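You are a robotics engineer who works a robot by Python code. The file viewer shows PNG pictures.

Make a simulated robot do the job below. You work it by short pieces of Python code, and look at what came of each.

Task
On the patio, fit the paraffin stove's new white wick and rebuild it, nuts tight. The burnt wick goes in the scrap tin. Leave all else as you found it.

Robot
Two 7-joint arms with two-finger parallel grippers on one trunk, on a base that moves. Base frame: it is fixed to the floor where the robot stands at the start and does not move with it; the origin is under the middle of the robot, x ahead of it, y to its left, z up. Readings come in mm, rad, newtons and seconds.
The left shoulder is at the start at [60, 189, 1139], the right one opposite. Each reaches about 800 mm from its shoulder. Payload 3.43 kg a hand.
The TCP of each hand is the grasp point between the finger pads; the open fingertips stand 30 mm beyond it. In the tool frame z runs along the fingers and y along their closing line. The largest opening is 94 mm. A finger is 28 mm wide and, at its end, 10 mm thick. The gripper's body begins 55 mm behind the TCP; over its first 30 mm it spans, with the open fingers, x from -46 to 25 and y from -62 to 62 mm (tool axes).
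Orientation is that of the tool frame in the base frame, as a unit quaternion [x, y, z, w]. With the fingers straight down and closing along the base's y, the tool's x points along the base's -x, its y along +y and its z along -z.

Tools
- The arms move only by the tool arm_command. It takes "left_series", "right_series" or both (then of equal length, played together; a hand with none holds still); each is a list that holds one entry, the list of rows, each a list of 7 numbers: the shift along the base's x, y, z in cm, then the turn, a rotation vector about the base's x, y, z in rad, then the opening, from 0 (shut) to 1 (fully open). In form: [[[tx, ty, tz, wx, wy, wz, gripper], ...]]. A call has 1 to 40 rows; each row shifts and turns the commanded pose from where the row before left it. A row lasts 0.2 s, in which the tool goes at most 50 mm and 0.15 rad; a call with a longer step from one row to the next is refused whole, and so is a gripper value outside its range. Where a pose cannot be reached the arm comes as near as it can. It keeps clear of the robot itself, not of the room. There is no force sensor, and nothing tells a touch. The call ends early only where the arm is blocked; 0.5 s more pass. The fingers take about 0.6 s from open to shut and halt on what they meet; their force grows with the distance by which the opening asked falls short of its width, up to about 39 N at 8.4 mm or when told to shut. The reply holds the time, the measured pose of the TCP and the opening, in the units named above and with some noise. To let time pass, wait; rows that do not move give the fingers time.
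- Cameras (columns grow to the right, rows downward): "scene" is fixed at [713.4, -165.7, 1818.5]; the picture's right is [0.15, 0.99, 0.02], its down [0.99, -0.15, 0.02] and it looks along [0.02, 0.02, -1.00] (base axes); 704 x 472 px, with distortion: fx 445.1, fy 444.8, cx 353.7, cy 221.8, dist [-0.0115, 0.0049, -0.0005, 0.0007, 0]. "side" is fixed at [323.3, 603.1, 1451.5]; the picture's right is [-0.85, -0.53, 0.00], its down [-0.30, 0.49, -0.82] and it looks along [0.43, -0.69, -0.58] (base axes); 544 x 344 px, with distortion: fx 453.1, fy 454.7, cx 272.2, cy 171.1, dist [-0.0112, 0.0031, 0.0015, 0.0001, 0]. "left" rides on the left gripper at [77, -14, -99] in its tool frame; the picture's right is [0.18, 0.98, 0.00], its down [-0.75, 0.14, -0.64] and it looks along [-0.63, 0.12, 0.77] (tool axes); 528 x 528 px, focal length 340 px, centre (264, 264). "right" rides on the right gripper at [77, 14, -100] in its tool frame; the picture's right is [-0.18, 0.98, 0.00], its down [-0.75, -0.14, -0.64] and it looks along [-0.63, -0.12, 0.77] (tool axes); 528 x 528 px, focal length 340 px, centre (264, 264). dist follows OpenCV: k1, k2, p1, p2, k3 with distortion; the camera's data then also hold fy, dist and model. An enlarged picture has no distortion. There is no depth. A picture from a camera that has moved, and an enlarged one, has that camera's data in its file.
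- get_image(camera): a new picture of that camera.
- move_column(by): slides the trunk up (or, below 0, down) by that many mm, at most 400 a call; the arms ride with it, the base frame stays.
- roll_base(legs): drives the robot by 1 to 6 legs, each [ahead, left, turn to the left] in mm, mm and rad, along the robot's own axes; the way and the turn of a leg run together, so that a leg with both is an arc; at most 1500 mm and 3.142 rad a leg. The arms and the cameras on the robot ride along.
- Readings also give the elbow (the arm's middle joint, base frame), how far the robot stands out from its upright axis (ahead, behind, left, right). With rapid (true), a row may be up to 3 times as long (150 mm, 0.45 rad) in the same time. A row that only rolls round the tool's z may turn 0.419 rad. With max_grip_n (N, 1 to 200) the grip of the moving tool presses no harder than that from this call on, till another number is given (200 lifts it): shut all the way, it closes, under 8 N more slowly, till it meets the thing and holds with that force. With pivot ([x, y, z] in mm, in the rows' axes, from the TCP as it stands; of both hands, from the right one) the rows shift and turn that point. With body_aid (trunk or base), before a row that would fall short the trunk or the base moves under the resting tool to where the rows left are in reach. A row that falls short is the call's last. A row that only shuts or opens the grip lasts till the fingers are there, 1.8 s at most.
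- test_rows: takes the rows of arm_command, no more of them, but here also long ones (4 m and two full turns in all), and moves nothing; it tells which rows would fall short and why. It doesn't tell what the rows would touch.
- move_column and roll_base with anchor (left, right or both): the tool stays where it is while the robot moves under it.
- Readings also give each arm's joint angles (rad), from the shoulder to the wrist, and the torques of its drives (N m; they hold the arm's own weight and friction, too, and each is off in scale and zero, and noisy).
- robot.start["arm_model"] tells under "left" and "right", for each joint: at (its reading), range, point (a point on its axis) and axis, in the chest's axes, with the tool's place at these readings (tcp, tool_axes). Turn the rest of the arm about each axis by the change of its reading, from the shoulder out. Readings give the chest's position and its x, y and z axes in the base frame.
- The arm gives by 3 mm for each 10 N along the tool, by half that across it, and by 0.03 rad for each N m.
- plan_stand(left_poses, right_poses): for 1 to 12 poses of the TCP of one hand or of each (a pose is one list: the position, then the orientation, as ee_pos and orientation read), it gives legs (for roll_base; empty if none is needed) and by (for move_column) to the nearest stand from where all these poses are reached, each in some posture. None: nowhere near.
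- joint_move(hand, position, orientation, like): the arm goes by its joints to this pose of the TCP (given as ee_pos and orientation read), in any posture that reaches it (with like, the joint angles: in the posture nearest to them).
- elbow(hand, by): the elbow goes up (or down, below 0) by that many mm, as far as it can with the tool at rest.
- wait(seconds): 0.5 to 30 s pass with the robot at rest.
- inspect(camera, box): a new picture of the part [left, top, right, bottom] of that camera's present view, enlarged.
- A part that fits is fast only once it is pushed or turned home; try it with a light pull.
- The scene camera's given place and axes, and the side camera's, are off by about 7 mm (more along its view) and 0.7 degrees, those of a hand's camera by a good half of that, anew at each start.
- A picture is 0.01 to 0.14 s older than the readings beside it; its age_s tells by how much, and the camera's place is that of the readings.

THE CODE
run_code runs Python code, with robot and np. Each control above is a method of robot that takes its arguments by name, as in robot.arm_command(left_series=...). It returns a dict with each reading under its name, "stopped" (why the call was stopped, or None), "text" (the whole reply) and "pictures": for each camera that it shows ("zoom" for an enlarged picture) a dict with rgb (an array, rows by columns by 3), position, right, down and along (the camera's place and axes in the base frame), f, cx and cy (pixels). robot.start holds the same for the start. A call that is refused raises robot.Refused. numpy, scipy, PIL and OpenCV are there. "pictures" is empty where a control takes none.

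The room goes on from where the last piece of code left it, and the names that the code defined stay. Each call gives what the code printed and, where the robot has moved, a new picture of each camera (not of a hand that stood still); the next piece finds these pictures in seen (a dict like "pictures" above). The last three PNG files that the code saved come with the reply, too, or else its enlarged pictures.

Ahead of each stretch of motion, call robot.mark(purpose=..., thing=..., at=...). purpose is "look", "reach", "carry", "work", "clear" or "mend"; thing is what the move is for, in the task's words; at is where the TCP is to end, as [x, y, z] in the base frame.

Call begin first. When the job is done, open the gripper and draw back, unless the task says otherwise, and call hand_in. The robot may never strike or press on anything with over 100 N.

Request:
begin()

```text
The code runs in /workdir/runs/start0.
clock: 0.0
left_ee_pos: [434.0, 71.1, 1089.9]
left_orientation: [0.0, 1.0, 0.0, 0.0]
left_gripper_width: 94.1
left_joint angles: [-0.305, 0.377, 0.007, 1.798, 0.0, 0.958, 0.305]
left_joint torques: [-0.27, -12.42, -7.58, -4.44, 0.14, 0.06, 0.07]
left_elbow: [204.5, 142.1, 1418.2]
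right_ee_pos: [323.3, -259.3, 1070.6]
right_orientation: [0.0, 1.0, 0.0, 0.0]
right_gripper_width: 93.9
right_joint angles: [0.262, -0.012, 0.188, 2.21, 0.0, 0.756, -0.262]
right_joint torques: [0.31, -5.84, -6.26, -4.18, -0.04, 0.04, 0.03]
right_elbow: [118.7, -202.5, 1448.1]
trunk travel left (down, up): [-711.0, 279.0]
robot x, y, heading: [3.6, 1.5, 0.006]
stands out: [483.0, 230.0, 271.0, 321.0]
chest position: [0.9, 0.4, 1139.3]
chest axes: [[1.0, 0.0, -0.0005], [0.0, 1.0, 0.0002], [0.0005, -0.0002, 1.0]]
at 0 s; pictures: scene, right, left, side
```

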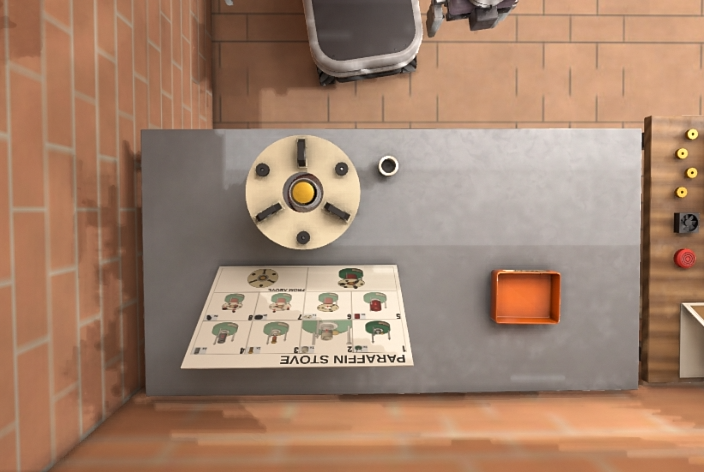

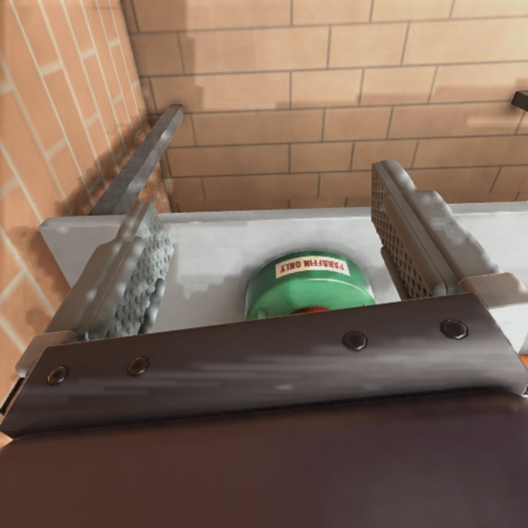

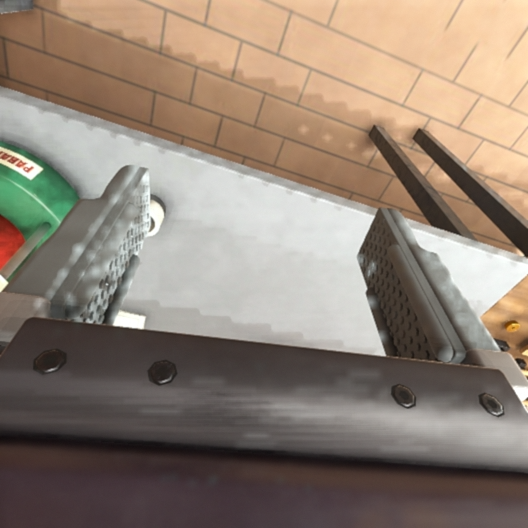

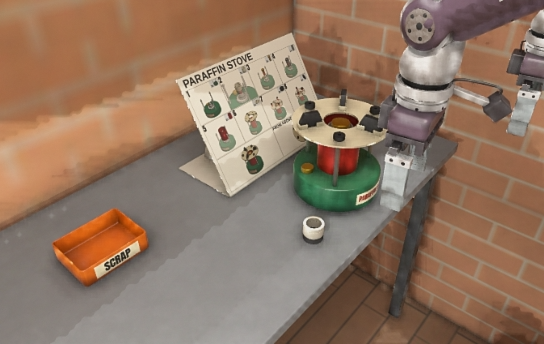

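```python
from PIL import Image
import cv2
def sv(p,name):
    Image.fromarray(p['rgb']).save(name)
r=robot.inspect(camera='scene',box=[175,255,420,375]); z=r['pictures']['zoom']; print(z['rgb'].shape, {k:v for k,v in z.items() if k!='rgb'})
Image.fromarray(z['rgb'][::-1,::-1]).save('a.png')
r=robot.inspect(camera='side',box=[170,25,320,200]); sv(r['pictures']['zoom'],'b.png')
r=robot.inspect(camera='side',box=[280,80,410,250]); sv(r['pictures']['zoom'],'c.png')
print(robot.start.keys())
print(robot.start['arm_model'])
```

```text
(474, 704, 3) {'position': array([ 713.4, -165.7, 1818.5]), 'right': array([0.1493, 0.9885, 0.0228]), 'down': array([ 0.9886, -0.1497,  0.018 ]), 'along': array([ 0.0212,  0.0198, -0.9996]), 'f': 1274.5, 'cx': 513.7, 'cy': -31.3, 'age_s': 0.087}
dict_keys(['stopped', 'text', 'clock', 'left_ee_pos', 'left_orientation', 'left_gripper_width', 'left_joint angles', 'left_joint torques', 'left_elbow', 'right_ee_pos', 'right_orientation', 'right_gripper_width', 'right_joint angles', 'right_joint torques', 'right_elbow', 'trunk travel left (down, up)', 'robot x, y, heading', 'stands out', 'chest position', 'chest axes', 'pictures', 'arm_model'])
{'left': {'at': [-0.30561, 0.37699, 0.00663, 1.79769, 0.0, 0.95888, 0.30561], 'range': [[-2.25147, 2.25147], [-0.31416, 2.70526], [-0.45379, 1.65806], [0.03491, 2.56563], [-2.86234, 2.86234], [-2.00713, 0.95993], [-3.00197, 3.00197]], 'point': [[59.4, 189.1, -101.4], [59.4, 189.1, -1.4], [115.0, 171.5, 146.2], [202.3, 144.0, 280.5], [288.9, 116.7, 259.4], [432.7, 71.3, 154.1], [432.8, 71.3, 84.1]], 'axis': [[-0.0005, 0.0002, 1.0], [0.3009, 0.9537, -0.0001], [0.3009, 0.9537, -0.0001], [0.3009, 0.9537, -0.0001], [-0.7818, 0.2467, 0.5727], [0.3009, 0.9537, -0.0001], [-0.0021, 0.0008, 1.0]], 'slides': [False, False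, False, False, False, False, False], 'tcp': [433.1, 71.2, -50.9], 'tool_axes': [[-1.0, 0.0001, -0.0021], [0.0001, 1.0, -0.0008], [0.0021, -0.0008, -1.0]]}, 'right': {'at': [0.26145, -0.01274, 0.18832, 2.20994, 0.0, 0.75608, -0.26162], 'range': [[-2.25147, 2.25147], [-0.31416, 2.70526], [-0.45379, 1.65806], [0.03491, 2.56563], [-2.86234, 2.86234], [-2.00713, 0.95993], [-3.00197, 3.00197]], 'point': [[59.4, -188.6, -101.3], [59.4, -188.6, -1.3], [57.3, -188.0, 157.4], [117.0, -204.0, 307.7], [198.8, -225.8, 268.6], [320.7, -258.5, 134.8], [320.8, -258.5, 64.8]], 'axis': [[0.0005, -0.0002, -1.0], [0.2585, 0.966, -0.0001], [0.2585, 0.966, -0.0001], [0.2585, 0.966, -0.0001], [0.6631, -0.1775, -0.7272], [0.2585, 0.966, -0.0001], [0.0005, -0.0002, -1.0]], 'slides': [False, False, False, False, False, False, False], 'tcp': [320.9, -258.5, -70.2], 'tool_axes': [[-1.0, -0.0001, -0.0005], [-0.0001, 1.0, -0.0002], [0.0005, -0.0002, -1.0]]}}
at 0 s; pictures: a.png, b.png, c.png
```

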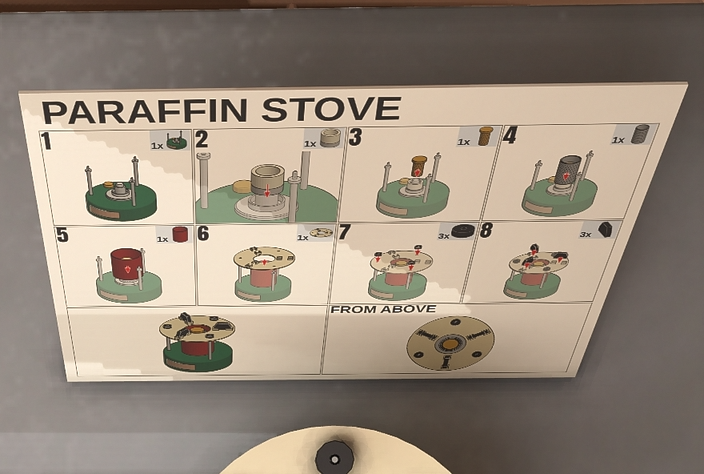

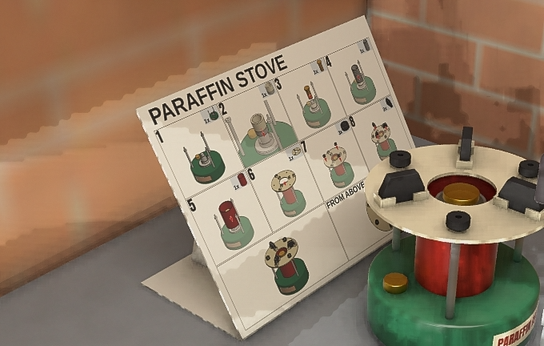

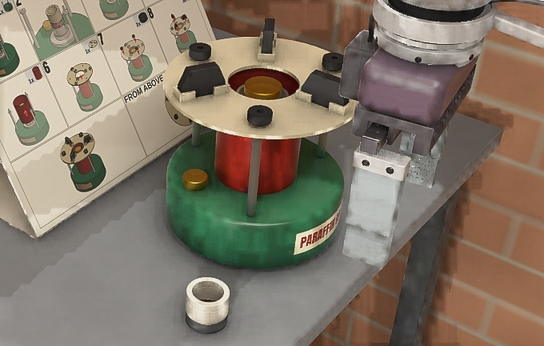

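```python
def zoom(cam,box,name,flip=False,scale=1):
    r=robot.inspect(camera=cam,box=box); z=r['pictures']['zoom']
    im=z['rgb'][::-1,::-1] if flip else z['rgb']
    im=Image.fromarray(np.ascontiguousarray(im))
    if scale!=1: im=im.resize((int(im.width*scale),int(im.height*scale)),Image.LANCZOS)
    im.save(name); return z
zoom('scene',[295,310,412,358],'a.png',True,1.6)
zoom('scene',[190,310,307,358],'b.png',True,1.6)
zoom('scene',[295,262,412,322],'c.png',True,1.6)
```

```text
at 0 s; pictures: a.png, b.png, c.png
```

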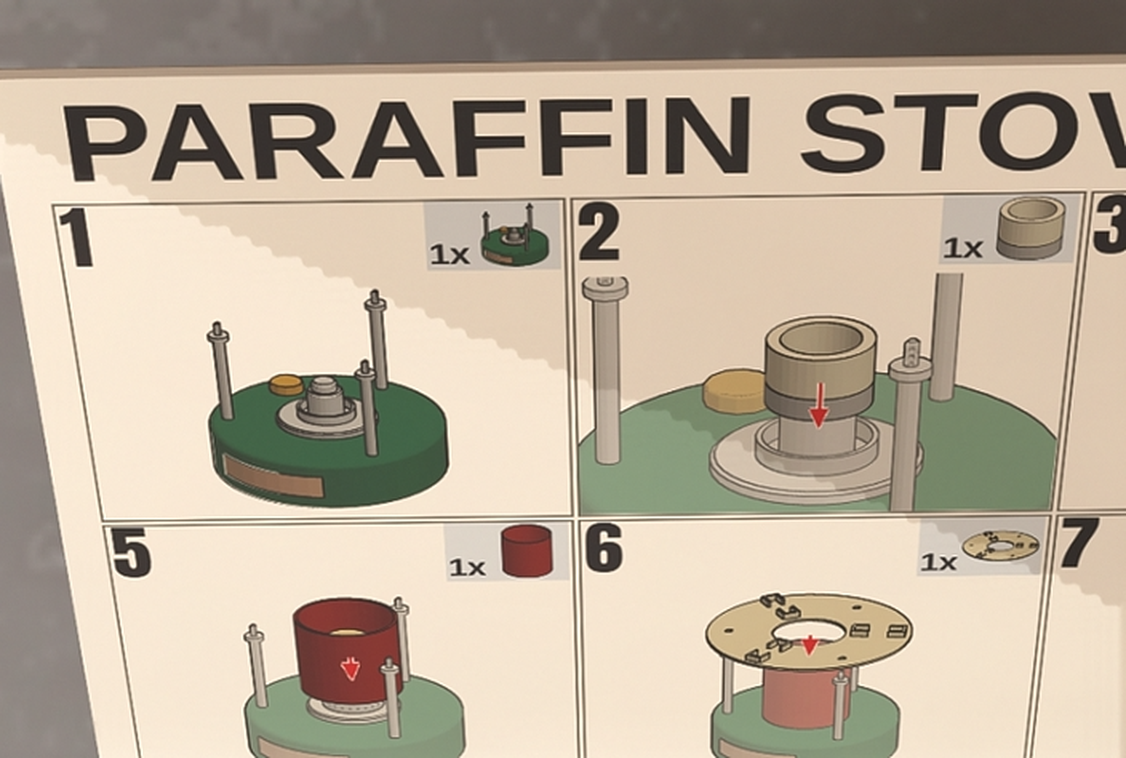

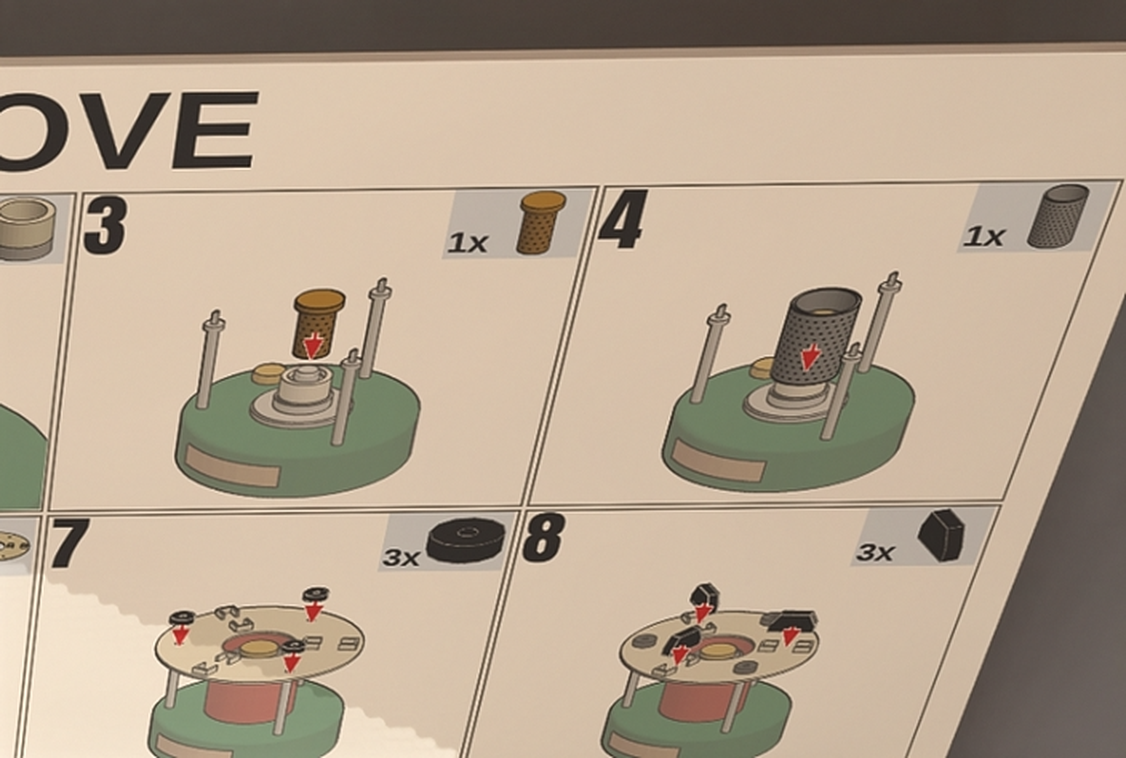

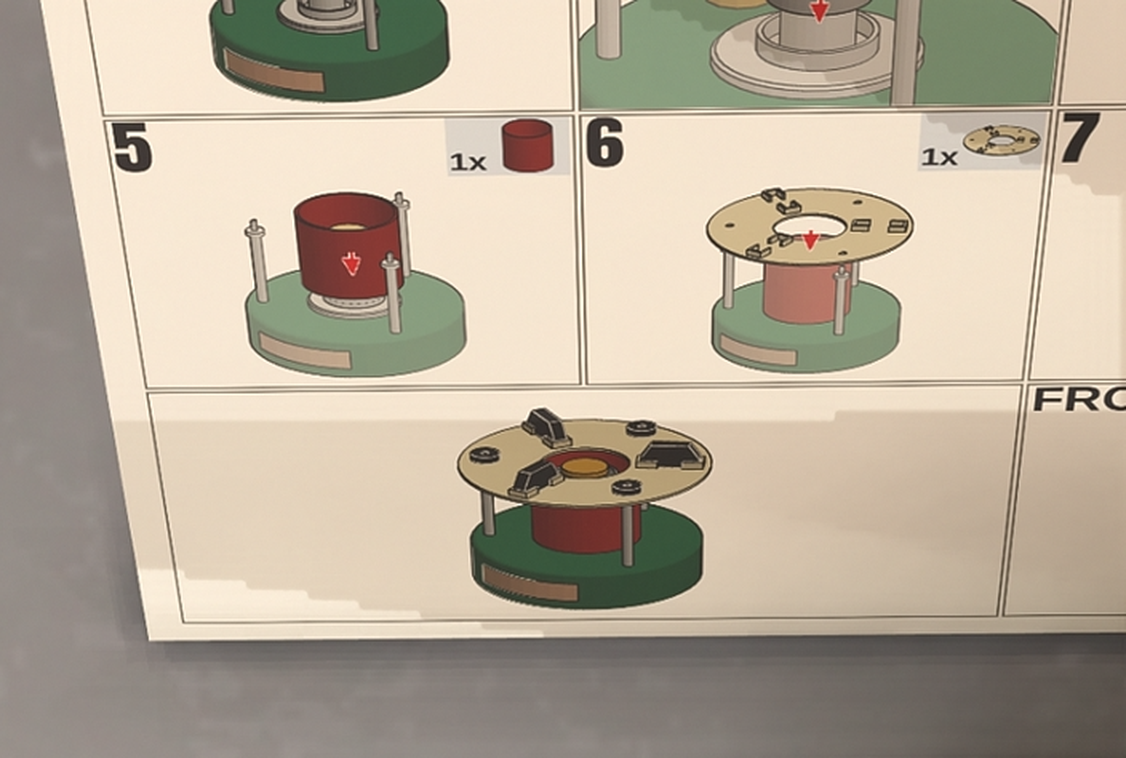

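```python
zoom('scene',[195,262,312,322],'a.png',True,1.6)
zs=zoom('scene',[235,125,415,255],'b.png',False,1.6)
zoom('side',[290,85,390,160],'c.png',False,2)
```

```text
at 0 s; pictures: a.png, b.png, c.png
```

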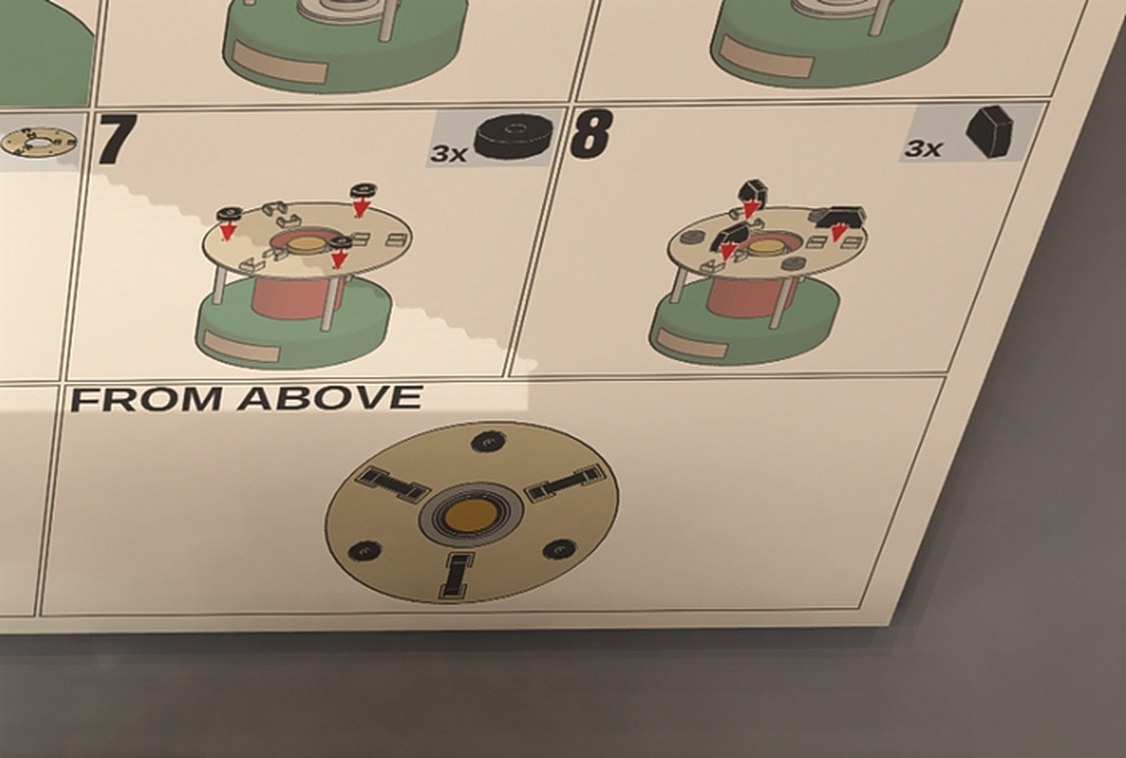

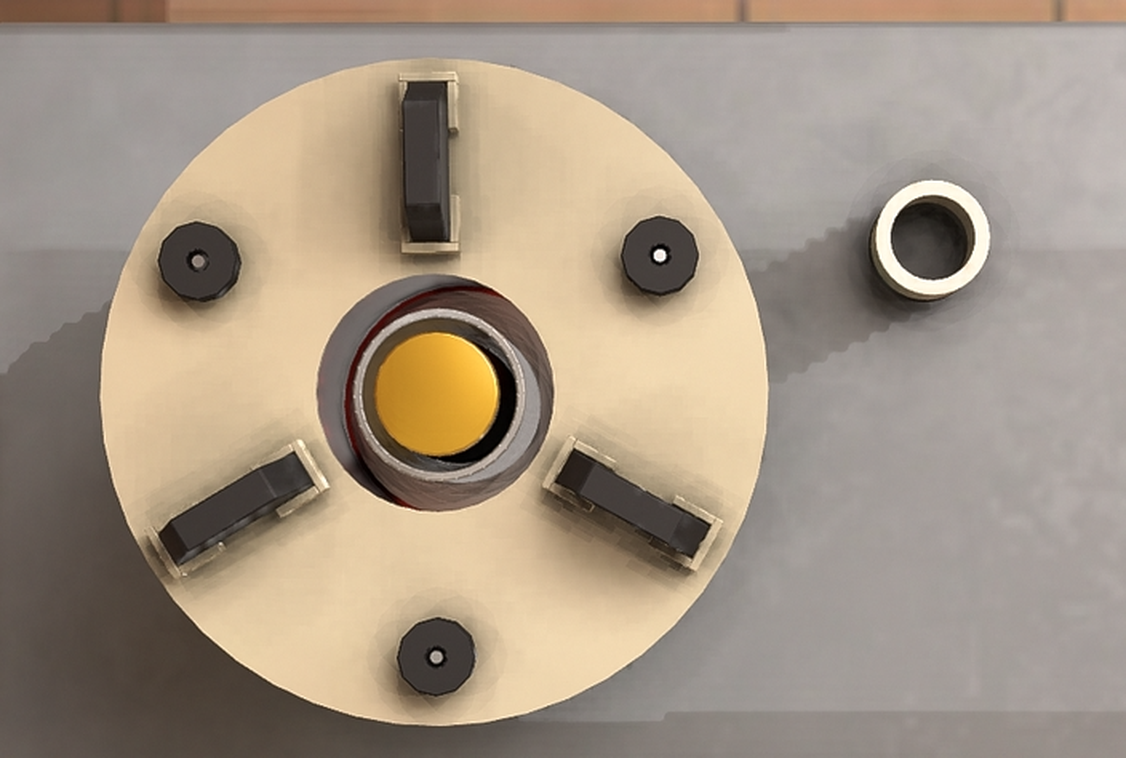

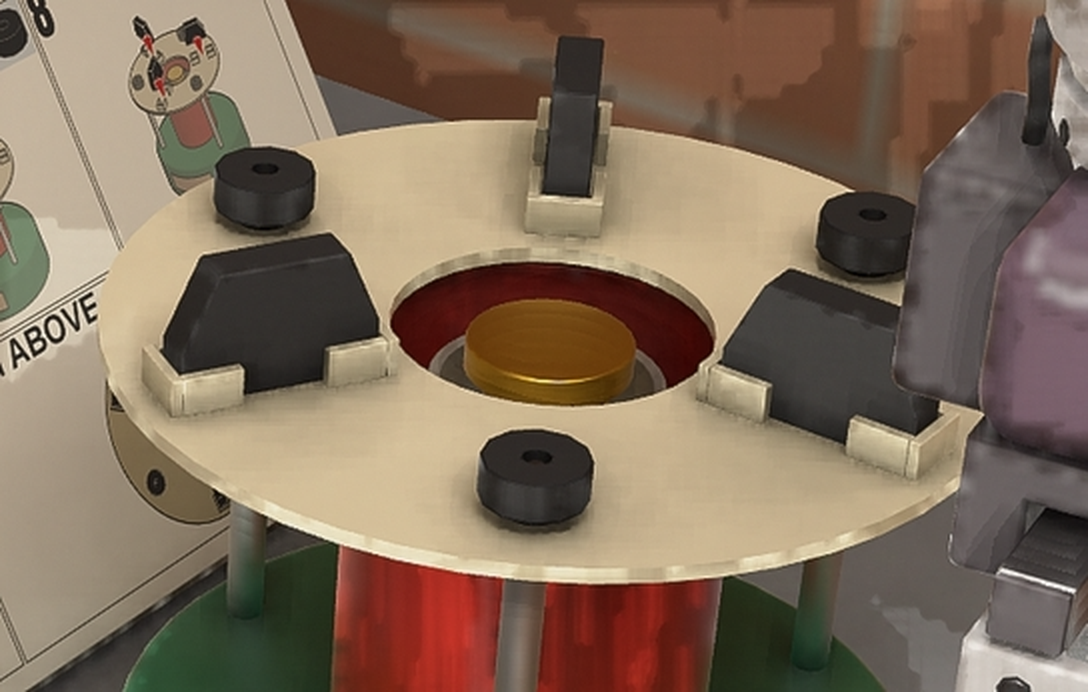

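```python
from scipy.spatial.transform import Rotation as Rot
from scipy.optimize import least_squares
np.set_printoptions(precision=2,suppress=True,linewidth=160)
def ray(p,u,v,s=1):
    u=(u+0.5)/s-0.5 if s!=1 else u; v=(v+0.5)/s-0.5 if s!=1 else v
    d=np.array(p['along'])+np.array(p['right'])*(u-p['cx'])/p['f']+np.array(p['down'])*(v-p['cy'])/p.get('fy',p['f'])
    return np.array(p['position'],float),d/np.linalg.norm(d)
def proj(p,X,s=1):
    d=np.array(X,float)-p['position']
    zz=d@p['along']
    u=p['cx']+p['f']*(d@p['right'])/zz; v=p['cy']+p.get('fy',p['f'])*(d@p['down'])/zz
    return np.stack([(u+0.5)*s-0.5,(v+0.5)*s-0.5],-1)
def tri(*rays):
    A=np.zeros((3,3));b=np.zeros(3)
    for o,d in rays:
        M=np.eye(3)-np.outer(d,d);A+=M;b+=M@o
    X=np.linalg.solve(A,b)
    return X,[round(float(np.linalg.norm(np.cross(X-o,d))),2) for o,d in rays]
def onz(r,z):
    o,d=r; return o+d*(z-o[2])/d[2]
zs=zoom('scene',[235,125,415,255],'s0_scene.png',False,1.6)
zd=zoom('side',[290,85,390,160],'s0_side.png',False,2)
for n,a,b in [('A',(199,261),(872,214)),('B',(659,256),(536,457)),('C',(437,657),(265,169)),('cap',(437,395),(550,337))]:
    print(n,tri(ray(zs,*a,1.6),ray(zd,*b,2)))
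zw=zoom('side',[270,140,400,255],'s0_side2.png',False,2)
print({k:v for k,v in robot.start['pictures']['scene'].items() if k!='rgb'})
print({k:v for k,v in robot.start['pictures']['left'].items() if k!='rgb'})
print({k:v for k,v in robot.start['pictures']['side'].items() if k!='rgb'})
```

```text
A (array([ 608.73, -304.59,  972.87]), [0.65, 0.65])
B (array([ 629.6 , -156.46,  971.77]), [1.37, 1.37])
C (array([ 747.42, -247.9 ,  972.48]), [0.65, 0.65])
cap (array([ 662.09, -236.38,  954.99]), [0.76, 0.76])
{'position': array([ 713.4, -165.7, 1818.5]), 'right': array([0.15, 0.99, 0.02]), 'down': array([ 0.99, -0.15,  0.02]), 'along': array([ 0.02,  0.02, -1.  ]), 'f': 445.1, 'cx': 353.7, 'cy': 221.8, 'fy': 444.8, 'dist': array([-0.01,  0.  , -0.  ,  0.  ,  0.  ]), 'model': 'radial', 'age_s': 0.087}
{'position': array([ 356.1,   55.3, 1189.9]), 'right': array([-0.19,  0.98, -0.  ]), 'down': array([0.75, 0.14, 0.64]), 'along': array([ 0.63,  0.12, -0.77]), 'f': 339.7, 'cx': 264.0, 'cy': 264.0, 'age_s': 0.092}
{'position': array([ 323.3,  603.1, 1451.5]), 'right': array([-0.85, -0.53,  0.  ]), 'down': array([-0.3 ,  0.49, -0.82]), 'along': array([ 0.43, -0.69, -0.58]), 'f': 453.1, 'cx': 272.2, 'cy': 171.1, 'fy': 454.7, 'dist': array([-0.01,  0.  ,  0.  ,  0.  ,  0.  ]), 'model': 'radial', 'age_s': 0.081}
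at 0 s; pictures: s0_scene.png, s0_side.png, s0_side2.png
```

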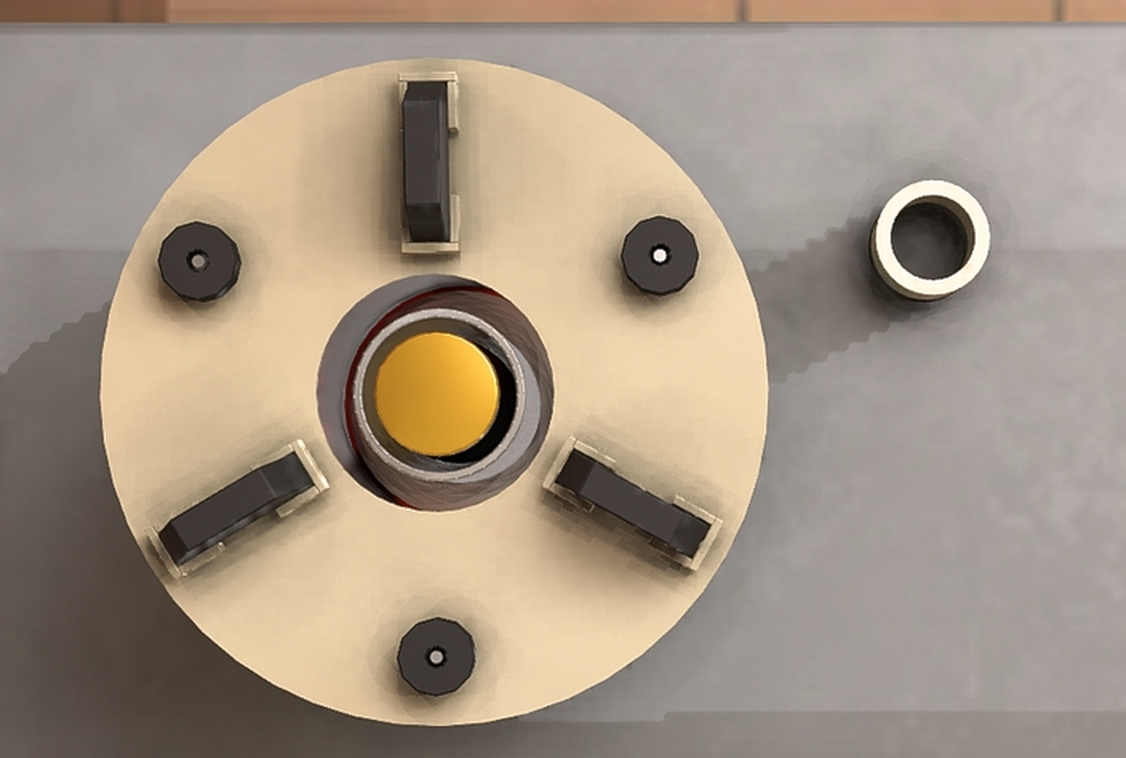

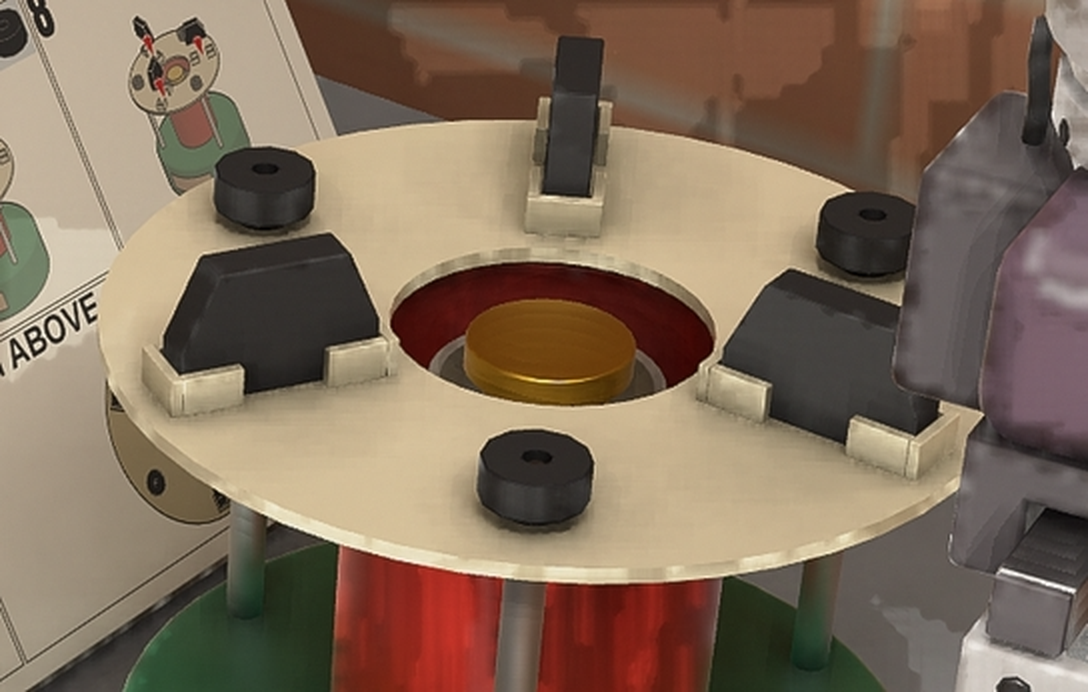

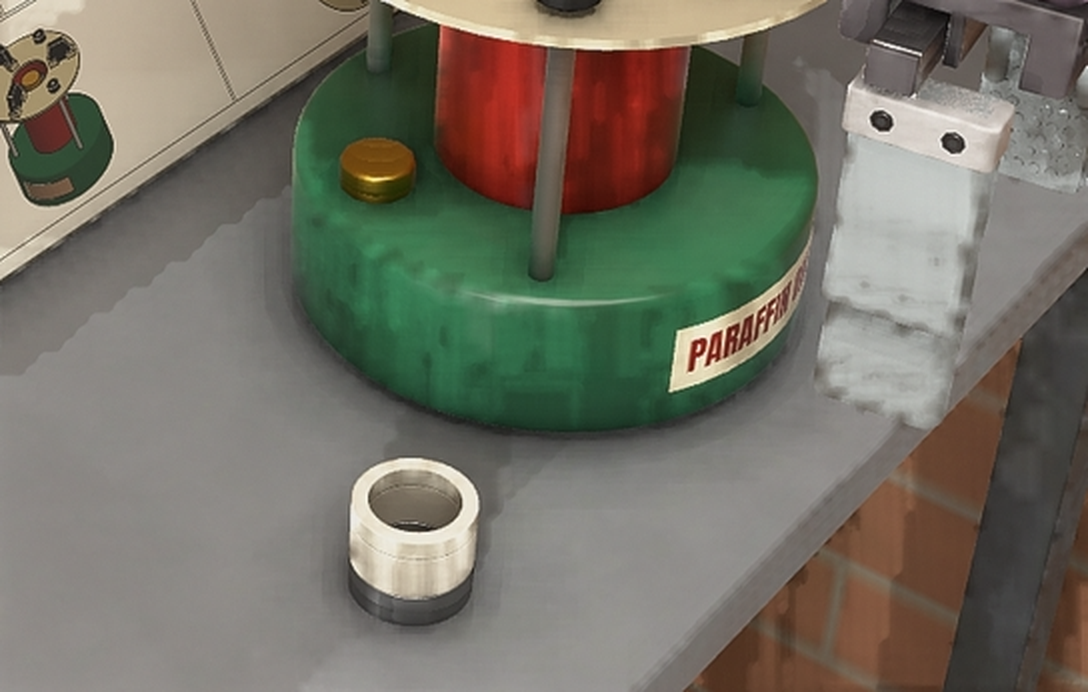

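```python
print('wick top',tri(ray(zs,933,237,1.6),ray(zw,415,494,2)))
Wt=tri(ray(zs,933,237,1.6),ray(zw,415,494,2))[0]
print('wick od',np.linalg.norm(onz(ray(zs,875,237,1.6),Wt[2])-onz(ray(zs,991,237,1.6),Wt[2])),'id',np.linalg.norm(onz(ray(zs,891,237,1.6),Wt[2])-onz(ray(zs,975,237,1.6),Wt[2])))
def circ(p,c,r,s,n=72):
    t=np.linspace(0,2*np.pi,n)
    return proj(p,np.array(c)+np.stack([r*np.cos(t),r*np.sin(t),0*t],1),s)
for z in range(760,800,4):
    print(z,circ(zw,[Wt[0],Wt[1],z],21,2)[:,1].max())
for z in range(950,964,2):
    pts=[onz(ray(zs,*a,1.6),z) for a in [(100,392),(768,392),(434,58),(434,726)]]
    c=np.mean(pts,0); R=np.linalg.norm(pts[0]-pts[1])/2
    cc=circ(zd,c,R,2)
    print(z,c,R,cc[:,1].max(),cc[:,1].min(),cc[:,0].min())
print('nut d',np.linalg.norm(onz(ray(zs,621,256,1.6),972)-onz(ray(zs,698,256,1.6),972)))
print('hole d',np.linalg.norm(onz(ray(zs,317,392,1.6),957)-onz(ray(zs,555,392,1.6),957)))
print('cap d',np.linalg.norm(onz(ray(zs,375,395,1.6),955)-onz(ray(zs,499,395,1.6),955)))
print('sleeve d',np.linalg.norm(onz(ray(zs,354,395,1.6),940)-onz(ray(zs,526,395,1.6),940)))
z1=zoom('scene',[470,255,590,335],'a.png',False,1.3)
z2=zoom('side',[40,200,170,295],'b.png',False,1.6)
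z3=zoom('scene',[120,100,660,420],'c.png',False,2)
```

```text
wick top (array([622.86, -48.64, 816.38]), [1.99, 1.99])
wick od 44.97294525493395 id 32.5666114914858
760 654.2633646330908
764 646.1144879100773
768 637.9262862646187
772 629.6984743463463
776 621.4307640374429
780 613.1228644190128
784 604.7744817369576
788 596.3853193673532
792 587.955077781319
796 579.4834545093679
950 [ 660.11 -237.81  950.  ] 111.36528990389462 602.174956555974 148.1849016913851 103.96283699076531
952 [ 660.24 -237.65  952.  ] 111.1088355805696 594.1332809169996 141.92039977938464 104.45113409386124
954 [ 660.36 -237.48  954.  ] 110.85238125724457 586.074044029029 135.63971549697067 104.9406060674134
956 [ 660.48 -237.32  956.  ] 110.59592693391956 577.9971883043297 129.3427860599544 105.43125715673736
958 [ 660.6  -237.15  958.  ] 110.33947261059454 569.9026559031025 123.02954835894207 105.9230916276235
960 [ 660.73 -236.98  960.  ] 110.08301828726948 561.7903887320992 116.69993895722337 106.41611376646892
962 [ 660.85 -236.82  962.  ] 109.82656396394444 553.6603284432333 110.35389408864944 106.9103278803934
nut d 25.099159820821036
hole d 78.71867711507102
cap d 41.109845175806996
sleeve d 58.01696551174502
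at 0 s; pictures: a.png, b.png, c.png
```

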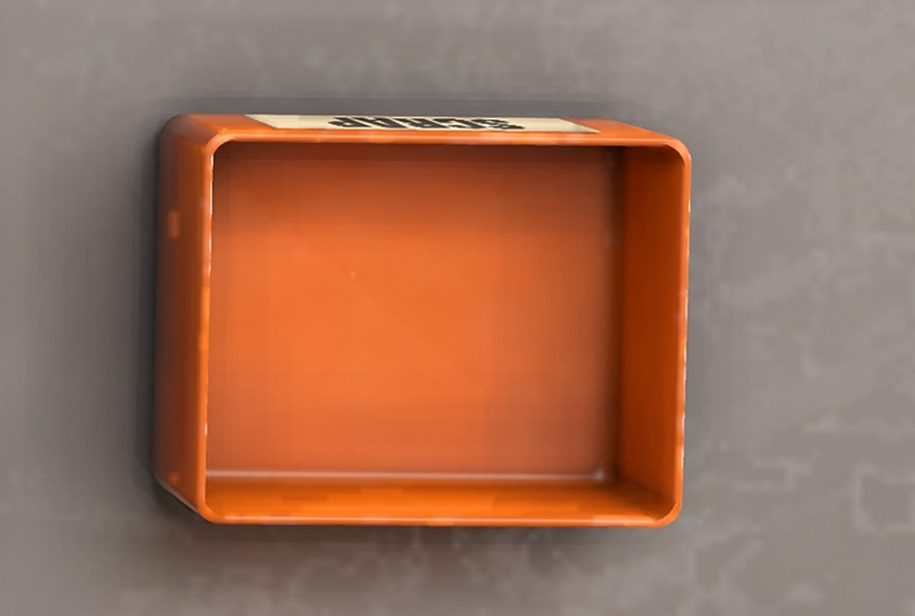

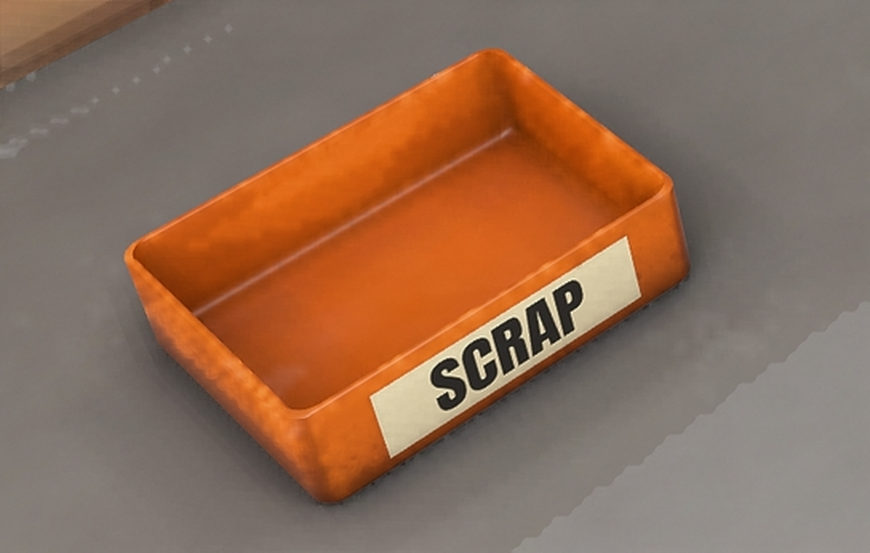

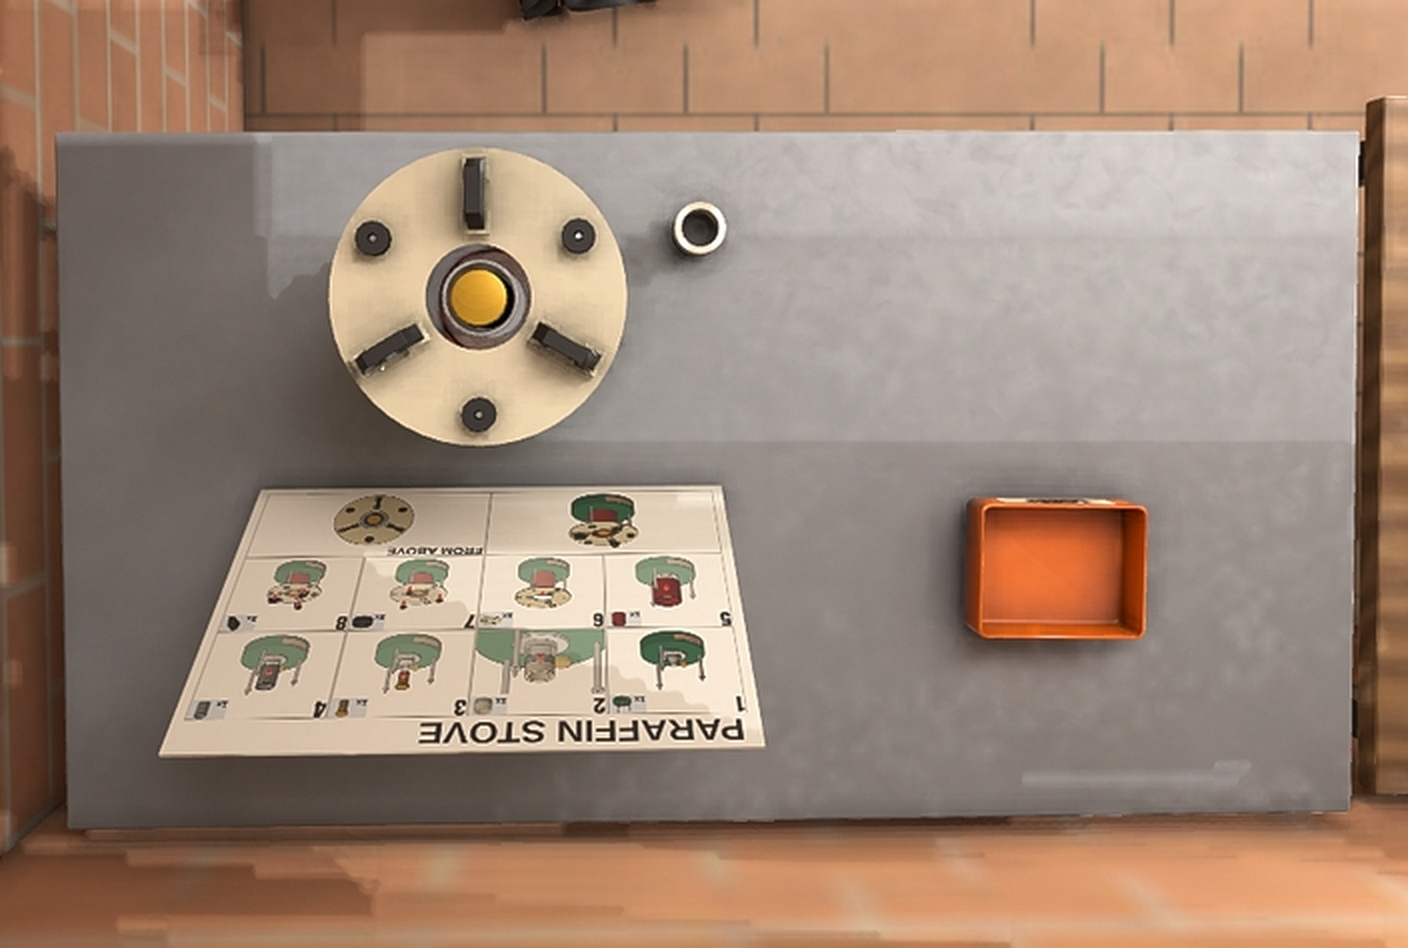

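```python
for n,a in [('tbl near right',(56,133)),('near left',(1358,131)),('far right',(68,828)),('far left',(1350,810)),('sheet bot r',(260,490)),('sheet bot l',(723,486)),('tin',(1055,565))]:
    print(n,onz(ray(z3,*a,2),775))
print('tin corners')
for a,b in [((690,150),(300,413)),((210,140),(672,183)),((205,520),(490,48)),((680,522),(127,255))]:
    print(tri(ray(z1,*a,1.3),ray(z2,*b,1.6)))
z4=zoom('side',[170,25,320,200],'b.png',False,2)
print(tri(ray(z3,765,746,2),ray(z4,268,220,2)))
print(tri(ray(z3,160,756,2),ray(z4,730,32,2)))
print(tri(ray(z3,723,486,2),ray(z4,484,680,2)))
# rests
print('rest near', tri(ray(zs,424,101,1.6),ray(zd,893,300,2)))
print('rest farleft top ends', tri(ray(zs,680,525,1.6),ray(zd,202,257,2)),tri(ray(zs,581,478,1.6),ray(zd,333,236,2)))
print('rest farright top ends', tri(ray(zs,175,534,1.6),ray(zd,580,38,2)),tri(ray(zs,275,485,1.6),ray(zd,577,88,2)))
print(robot.plan_stand(right_poses=[[609,-305,975,0,1,0,0],[747,-248,975,0,1,0,0],[662,-236,860,0,1,0,0],[662,-236,1080,0,1,0,0]],left_poses=[[623,-48,800,0,1,0,0],[662,-236,860,0,1,0,0],[930,210,860,0,1,0,0]]))
```

```text
tbl near right [ 449.62 -601.47  775.  ]
near left [618.67 564.06 775.  ]
far right [1067.29 -689.32  775.  ]
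far left [1236.75  470.62  775.  ]
sheet bot r [ 791.98 -472.31  775.  ]
sheet bot l [851.85 -59.11 775.  ]
tin [969.75 231.17 775.  ]
tin corners
(array([922.84, 300.92, 821.59]), [0.41, 0.41])
(array([899.58, 160.26, 819.43]), [1.2, 1.2])
(array([1011.67,  142.15,  818.38]), [0.29, 0.29])
(array([1033.58,  283.23,  818.6 ]), [0.78, 0.78])
(array([1000.78,  -82.23, 1031.81]), [1.59, 1.59])
(array([ 938.96, -491.34, 1034.39]), [1.82, 1.82])
(array([851.78, -59.24, 779.38]), [0.59, 0.59])
rest near (array([ 573.69, -222.47,  997.18]), [2.04, 2.04])
rest farleft top ends (array([ 718.01, -162.44,  994.48]), [2.21, 2.21]) (array([ 698.65, -191.33,  992.42]), [2.35, 2.35])
rest farright top ends (array([ 696.09, -321.99,  991.48]), [1.3, 1.3]) (array([ 683.94, -288.65,  994.18]), [0.44, 0.44])
{'stopped': None, 'text': 'legs: [[375.0, 0.0, 0.0], [0.0, 0.0, -0.262]]\nby: 0.0', 'legs': [[375.0, 0.0, 0.0], [0.0, 0.0, -0.262]], 'by': 0.0, 'pictures': {}}
at 0 s; pictures: scene, side, b.png
```

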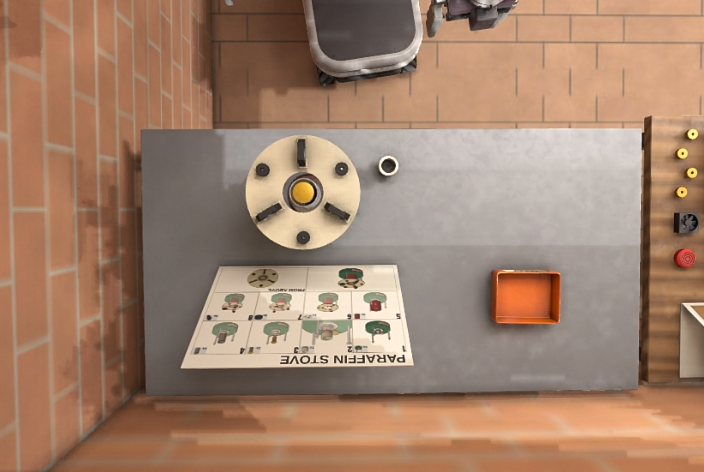

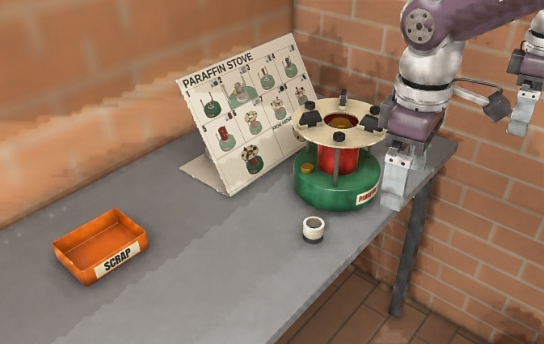

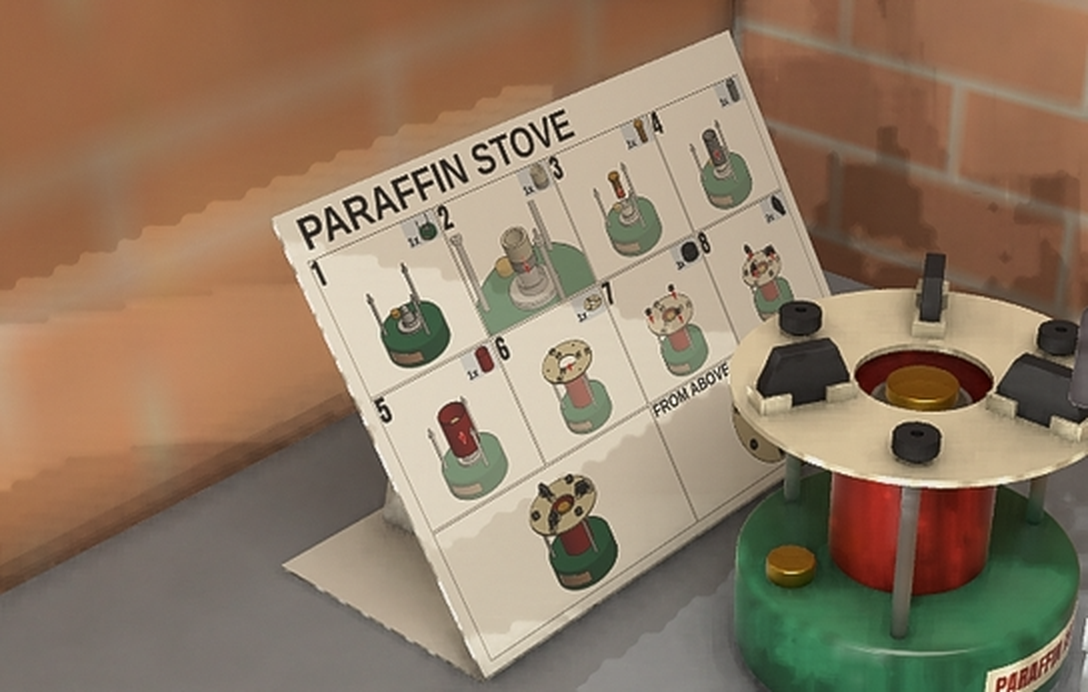

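```python
AM=robot.start['arm_model']
def fk(h,q):
    m=AM[h]; R=np.eye(3); t=np.zeros(3); pts=[]
    for i in range(7):
        a=np.array(m['axis'][i]);a/=np.linalg.norm(a); p=np.array(m['point'][i])
        pts.append(R@p+t)
        Ri=Rot.from_rotvec(a*(q[i]-m['at'][i])).as_matrix()
        t=R@(p-Ri@p)+t; R=R@Ri
    return R@np.array(m['tcp'])+t, R@np.array(m['tool_axes']).T, np.array(pts)
R0=Rot.from_quat([0,1,0,0])
def ori(psi,tilt=0):  # yaw in deg, tilt: fingers lean forward (away from camera side)
    return Rot.from_euler('z',psi,degrees=True)*Rot.from_euler('y',-tilt,degrees=True)*R0
def ik(h,P,O,stand,q0=None):
    x,y,hd,zc=stand
    Rb=Rot.from_euler('z',hd).as_matrix()
    Pc=Rb.T@(np.array(P,float)-[x,y,zc]); Oc=Rb.T@O.as_matrix()
    rg=np.array(AM[h]['range'])
    def f(q):
        p,R,_=fk(h,q)
        return np.r_[p-Pc,200*Rot.from_matrix(R@Oc.T).as_rotvec()]
    q0=np.array(AM[h]['at']) if q0 is None else np.array(q0)
    s=least_squares(f,np.clip(q0,rg[:,0]+.03,rg[:,1]-.03),bounds=(rg[:,0]+.02,rg[:,1]-.02))
    return s.x,np.linalg.norm(s.fun)
for h in ['right']:
  print('dz = tcp z - chest z')
  for dz in [0,-50,-100,-150,-200,-250,-300,-350,-400,-450,-500]:
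    ok=[]
    for rr in range(100,660,20):
        q,e=ik(h,[59.4+rr,-188.6,dz],ori(0),(0,0,0,0))
        if e<0.5: ok.append(rr)
    print(dz,ok[0] if ok else None,ok[-1] if ok else None)
z5=zoom('side',[365,100,455,220],'a.png',False,2)
z6=zoom('left',[0,130,220,350],'b.png',False,1.6)
z7=zoom('left',[320,180,528,400],'c.png',False,1.6)
```

```text
dz = tcp z - chest z
0 None None
-50 180 380
-100 180 440
-150 160 500
-200 120 520
-250 100 540
-300 100 540
-350 100 560
-400 100 540
-450 100 540
-500 100 500
at 0 s; pictures: a.png, b.png, c.png
```

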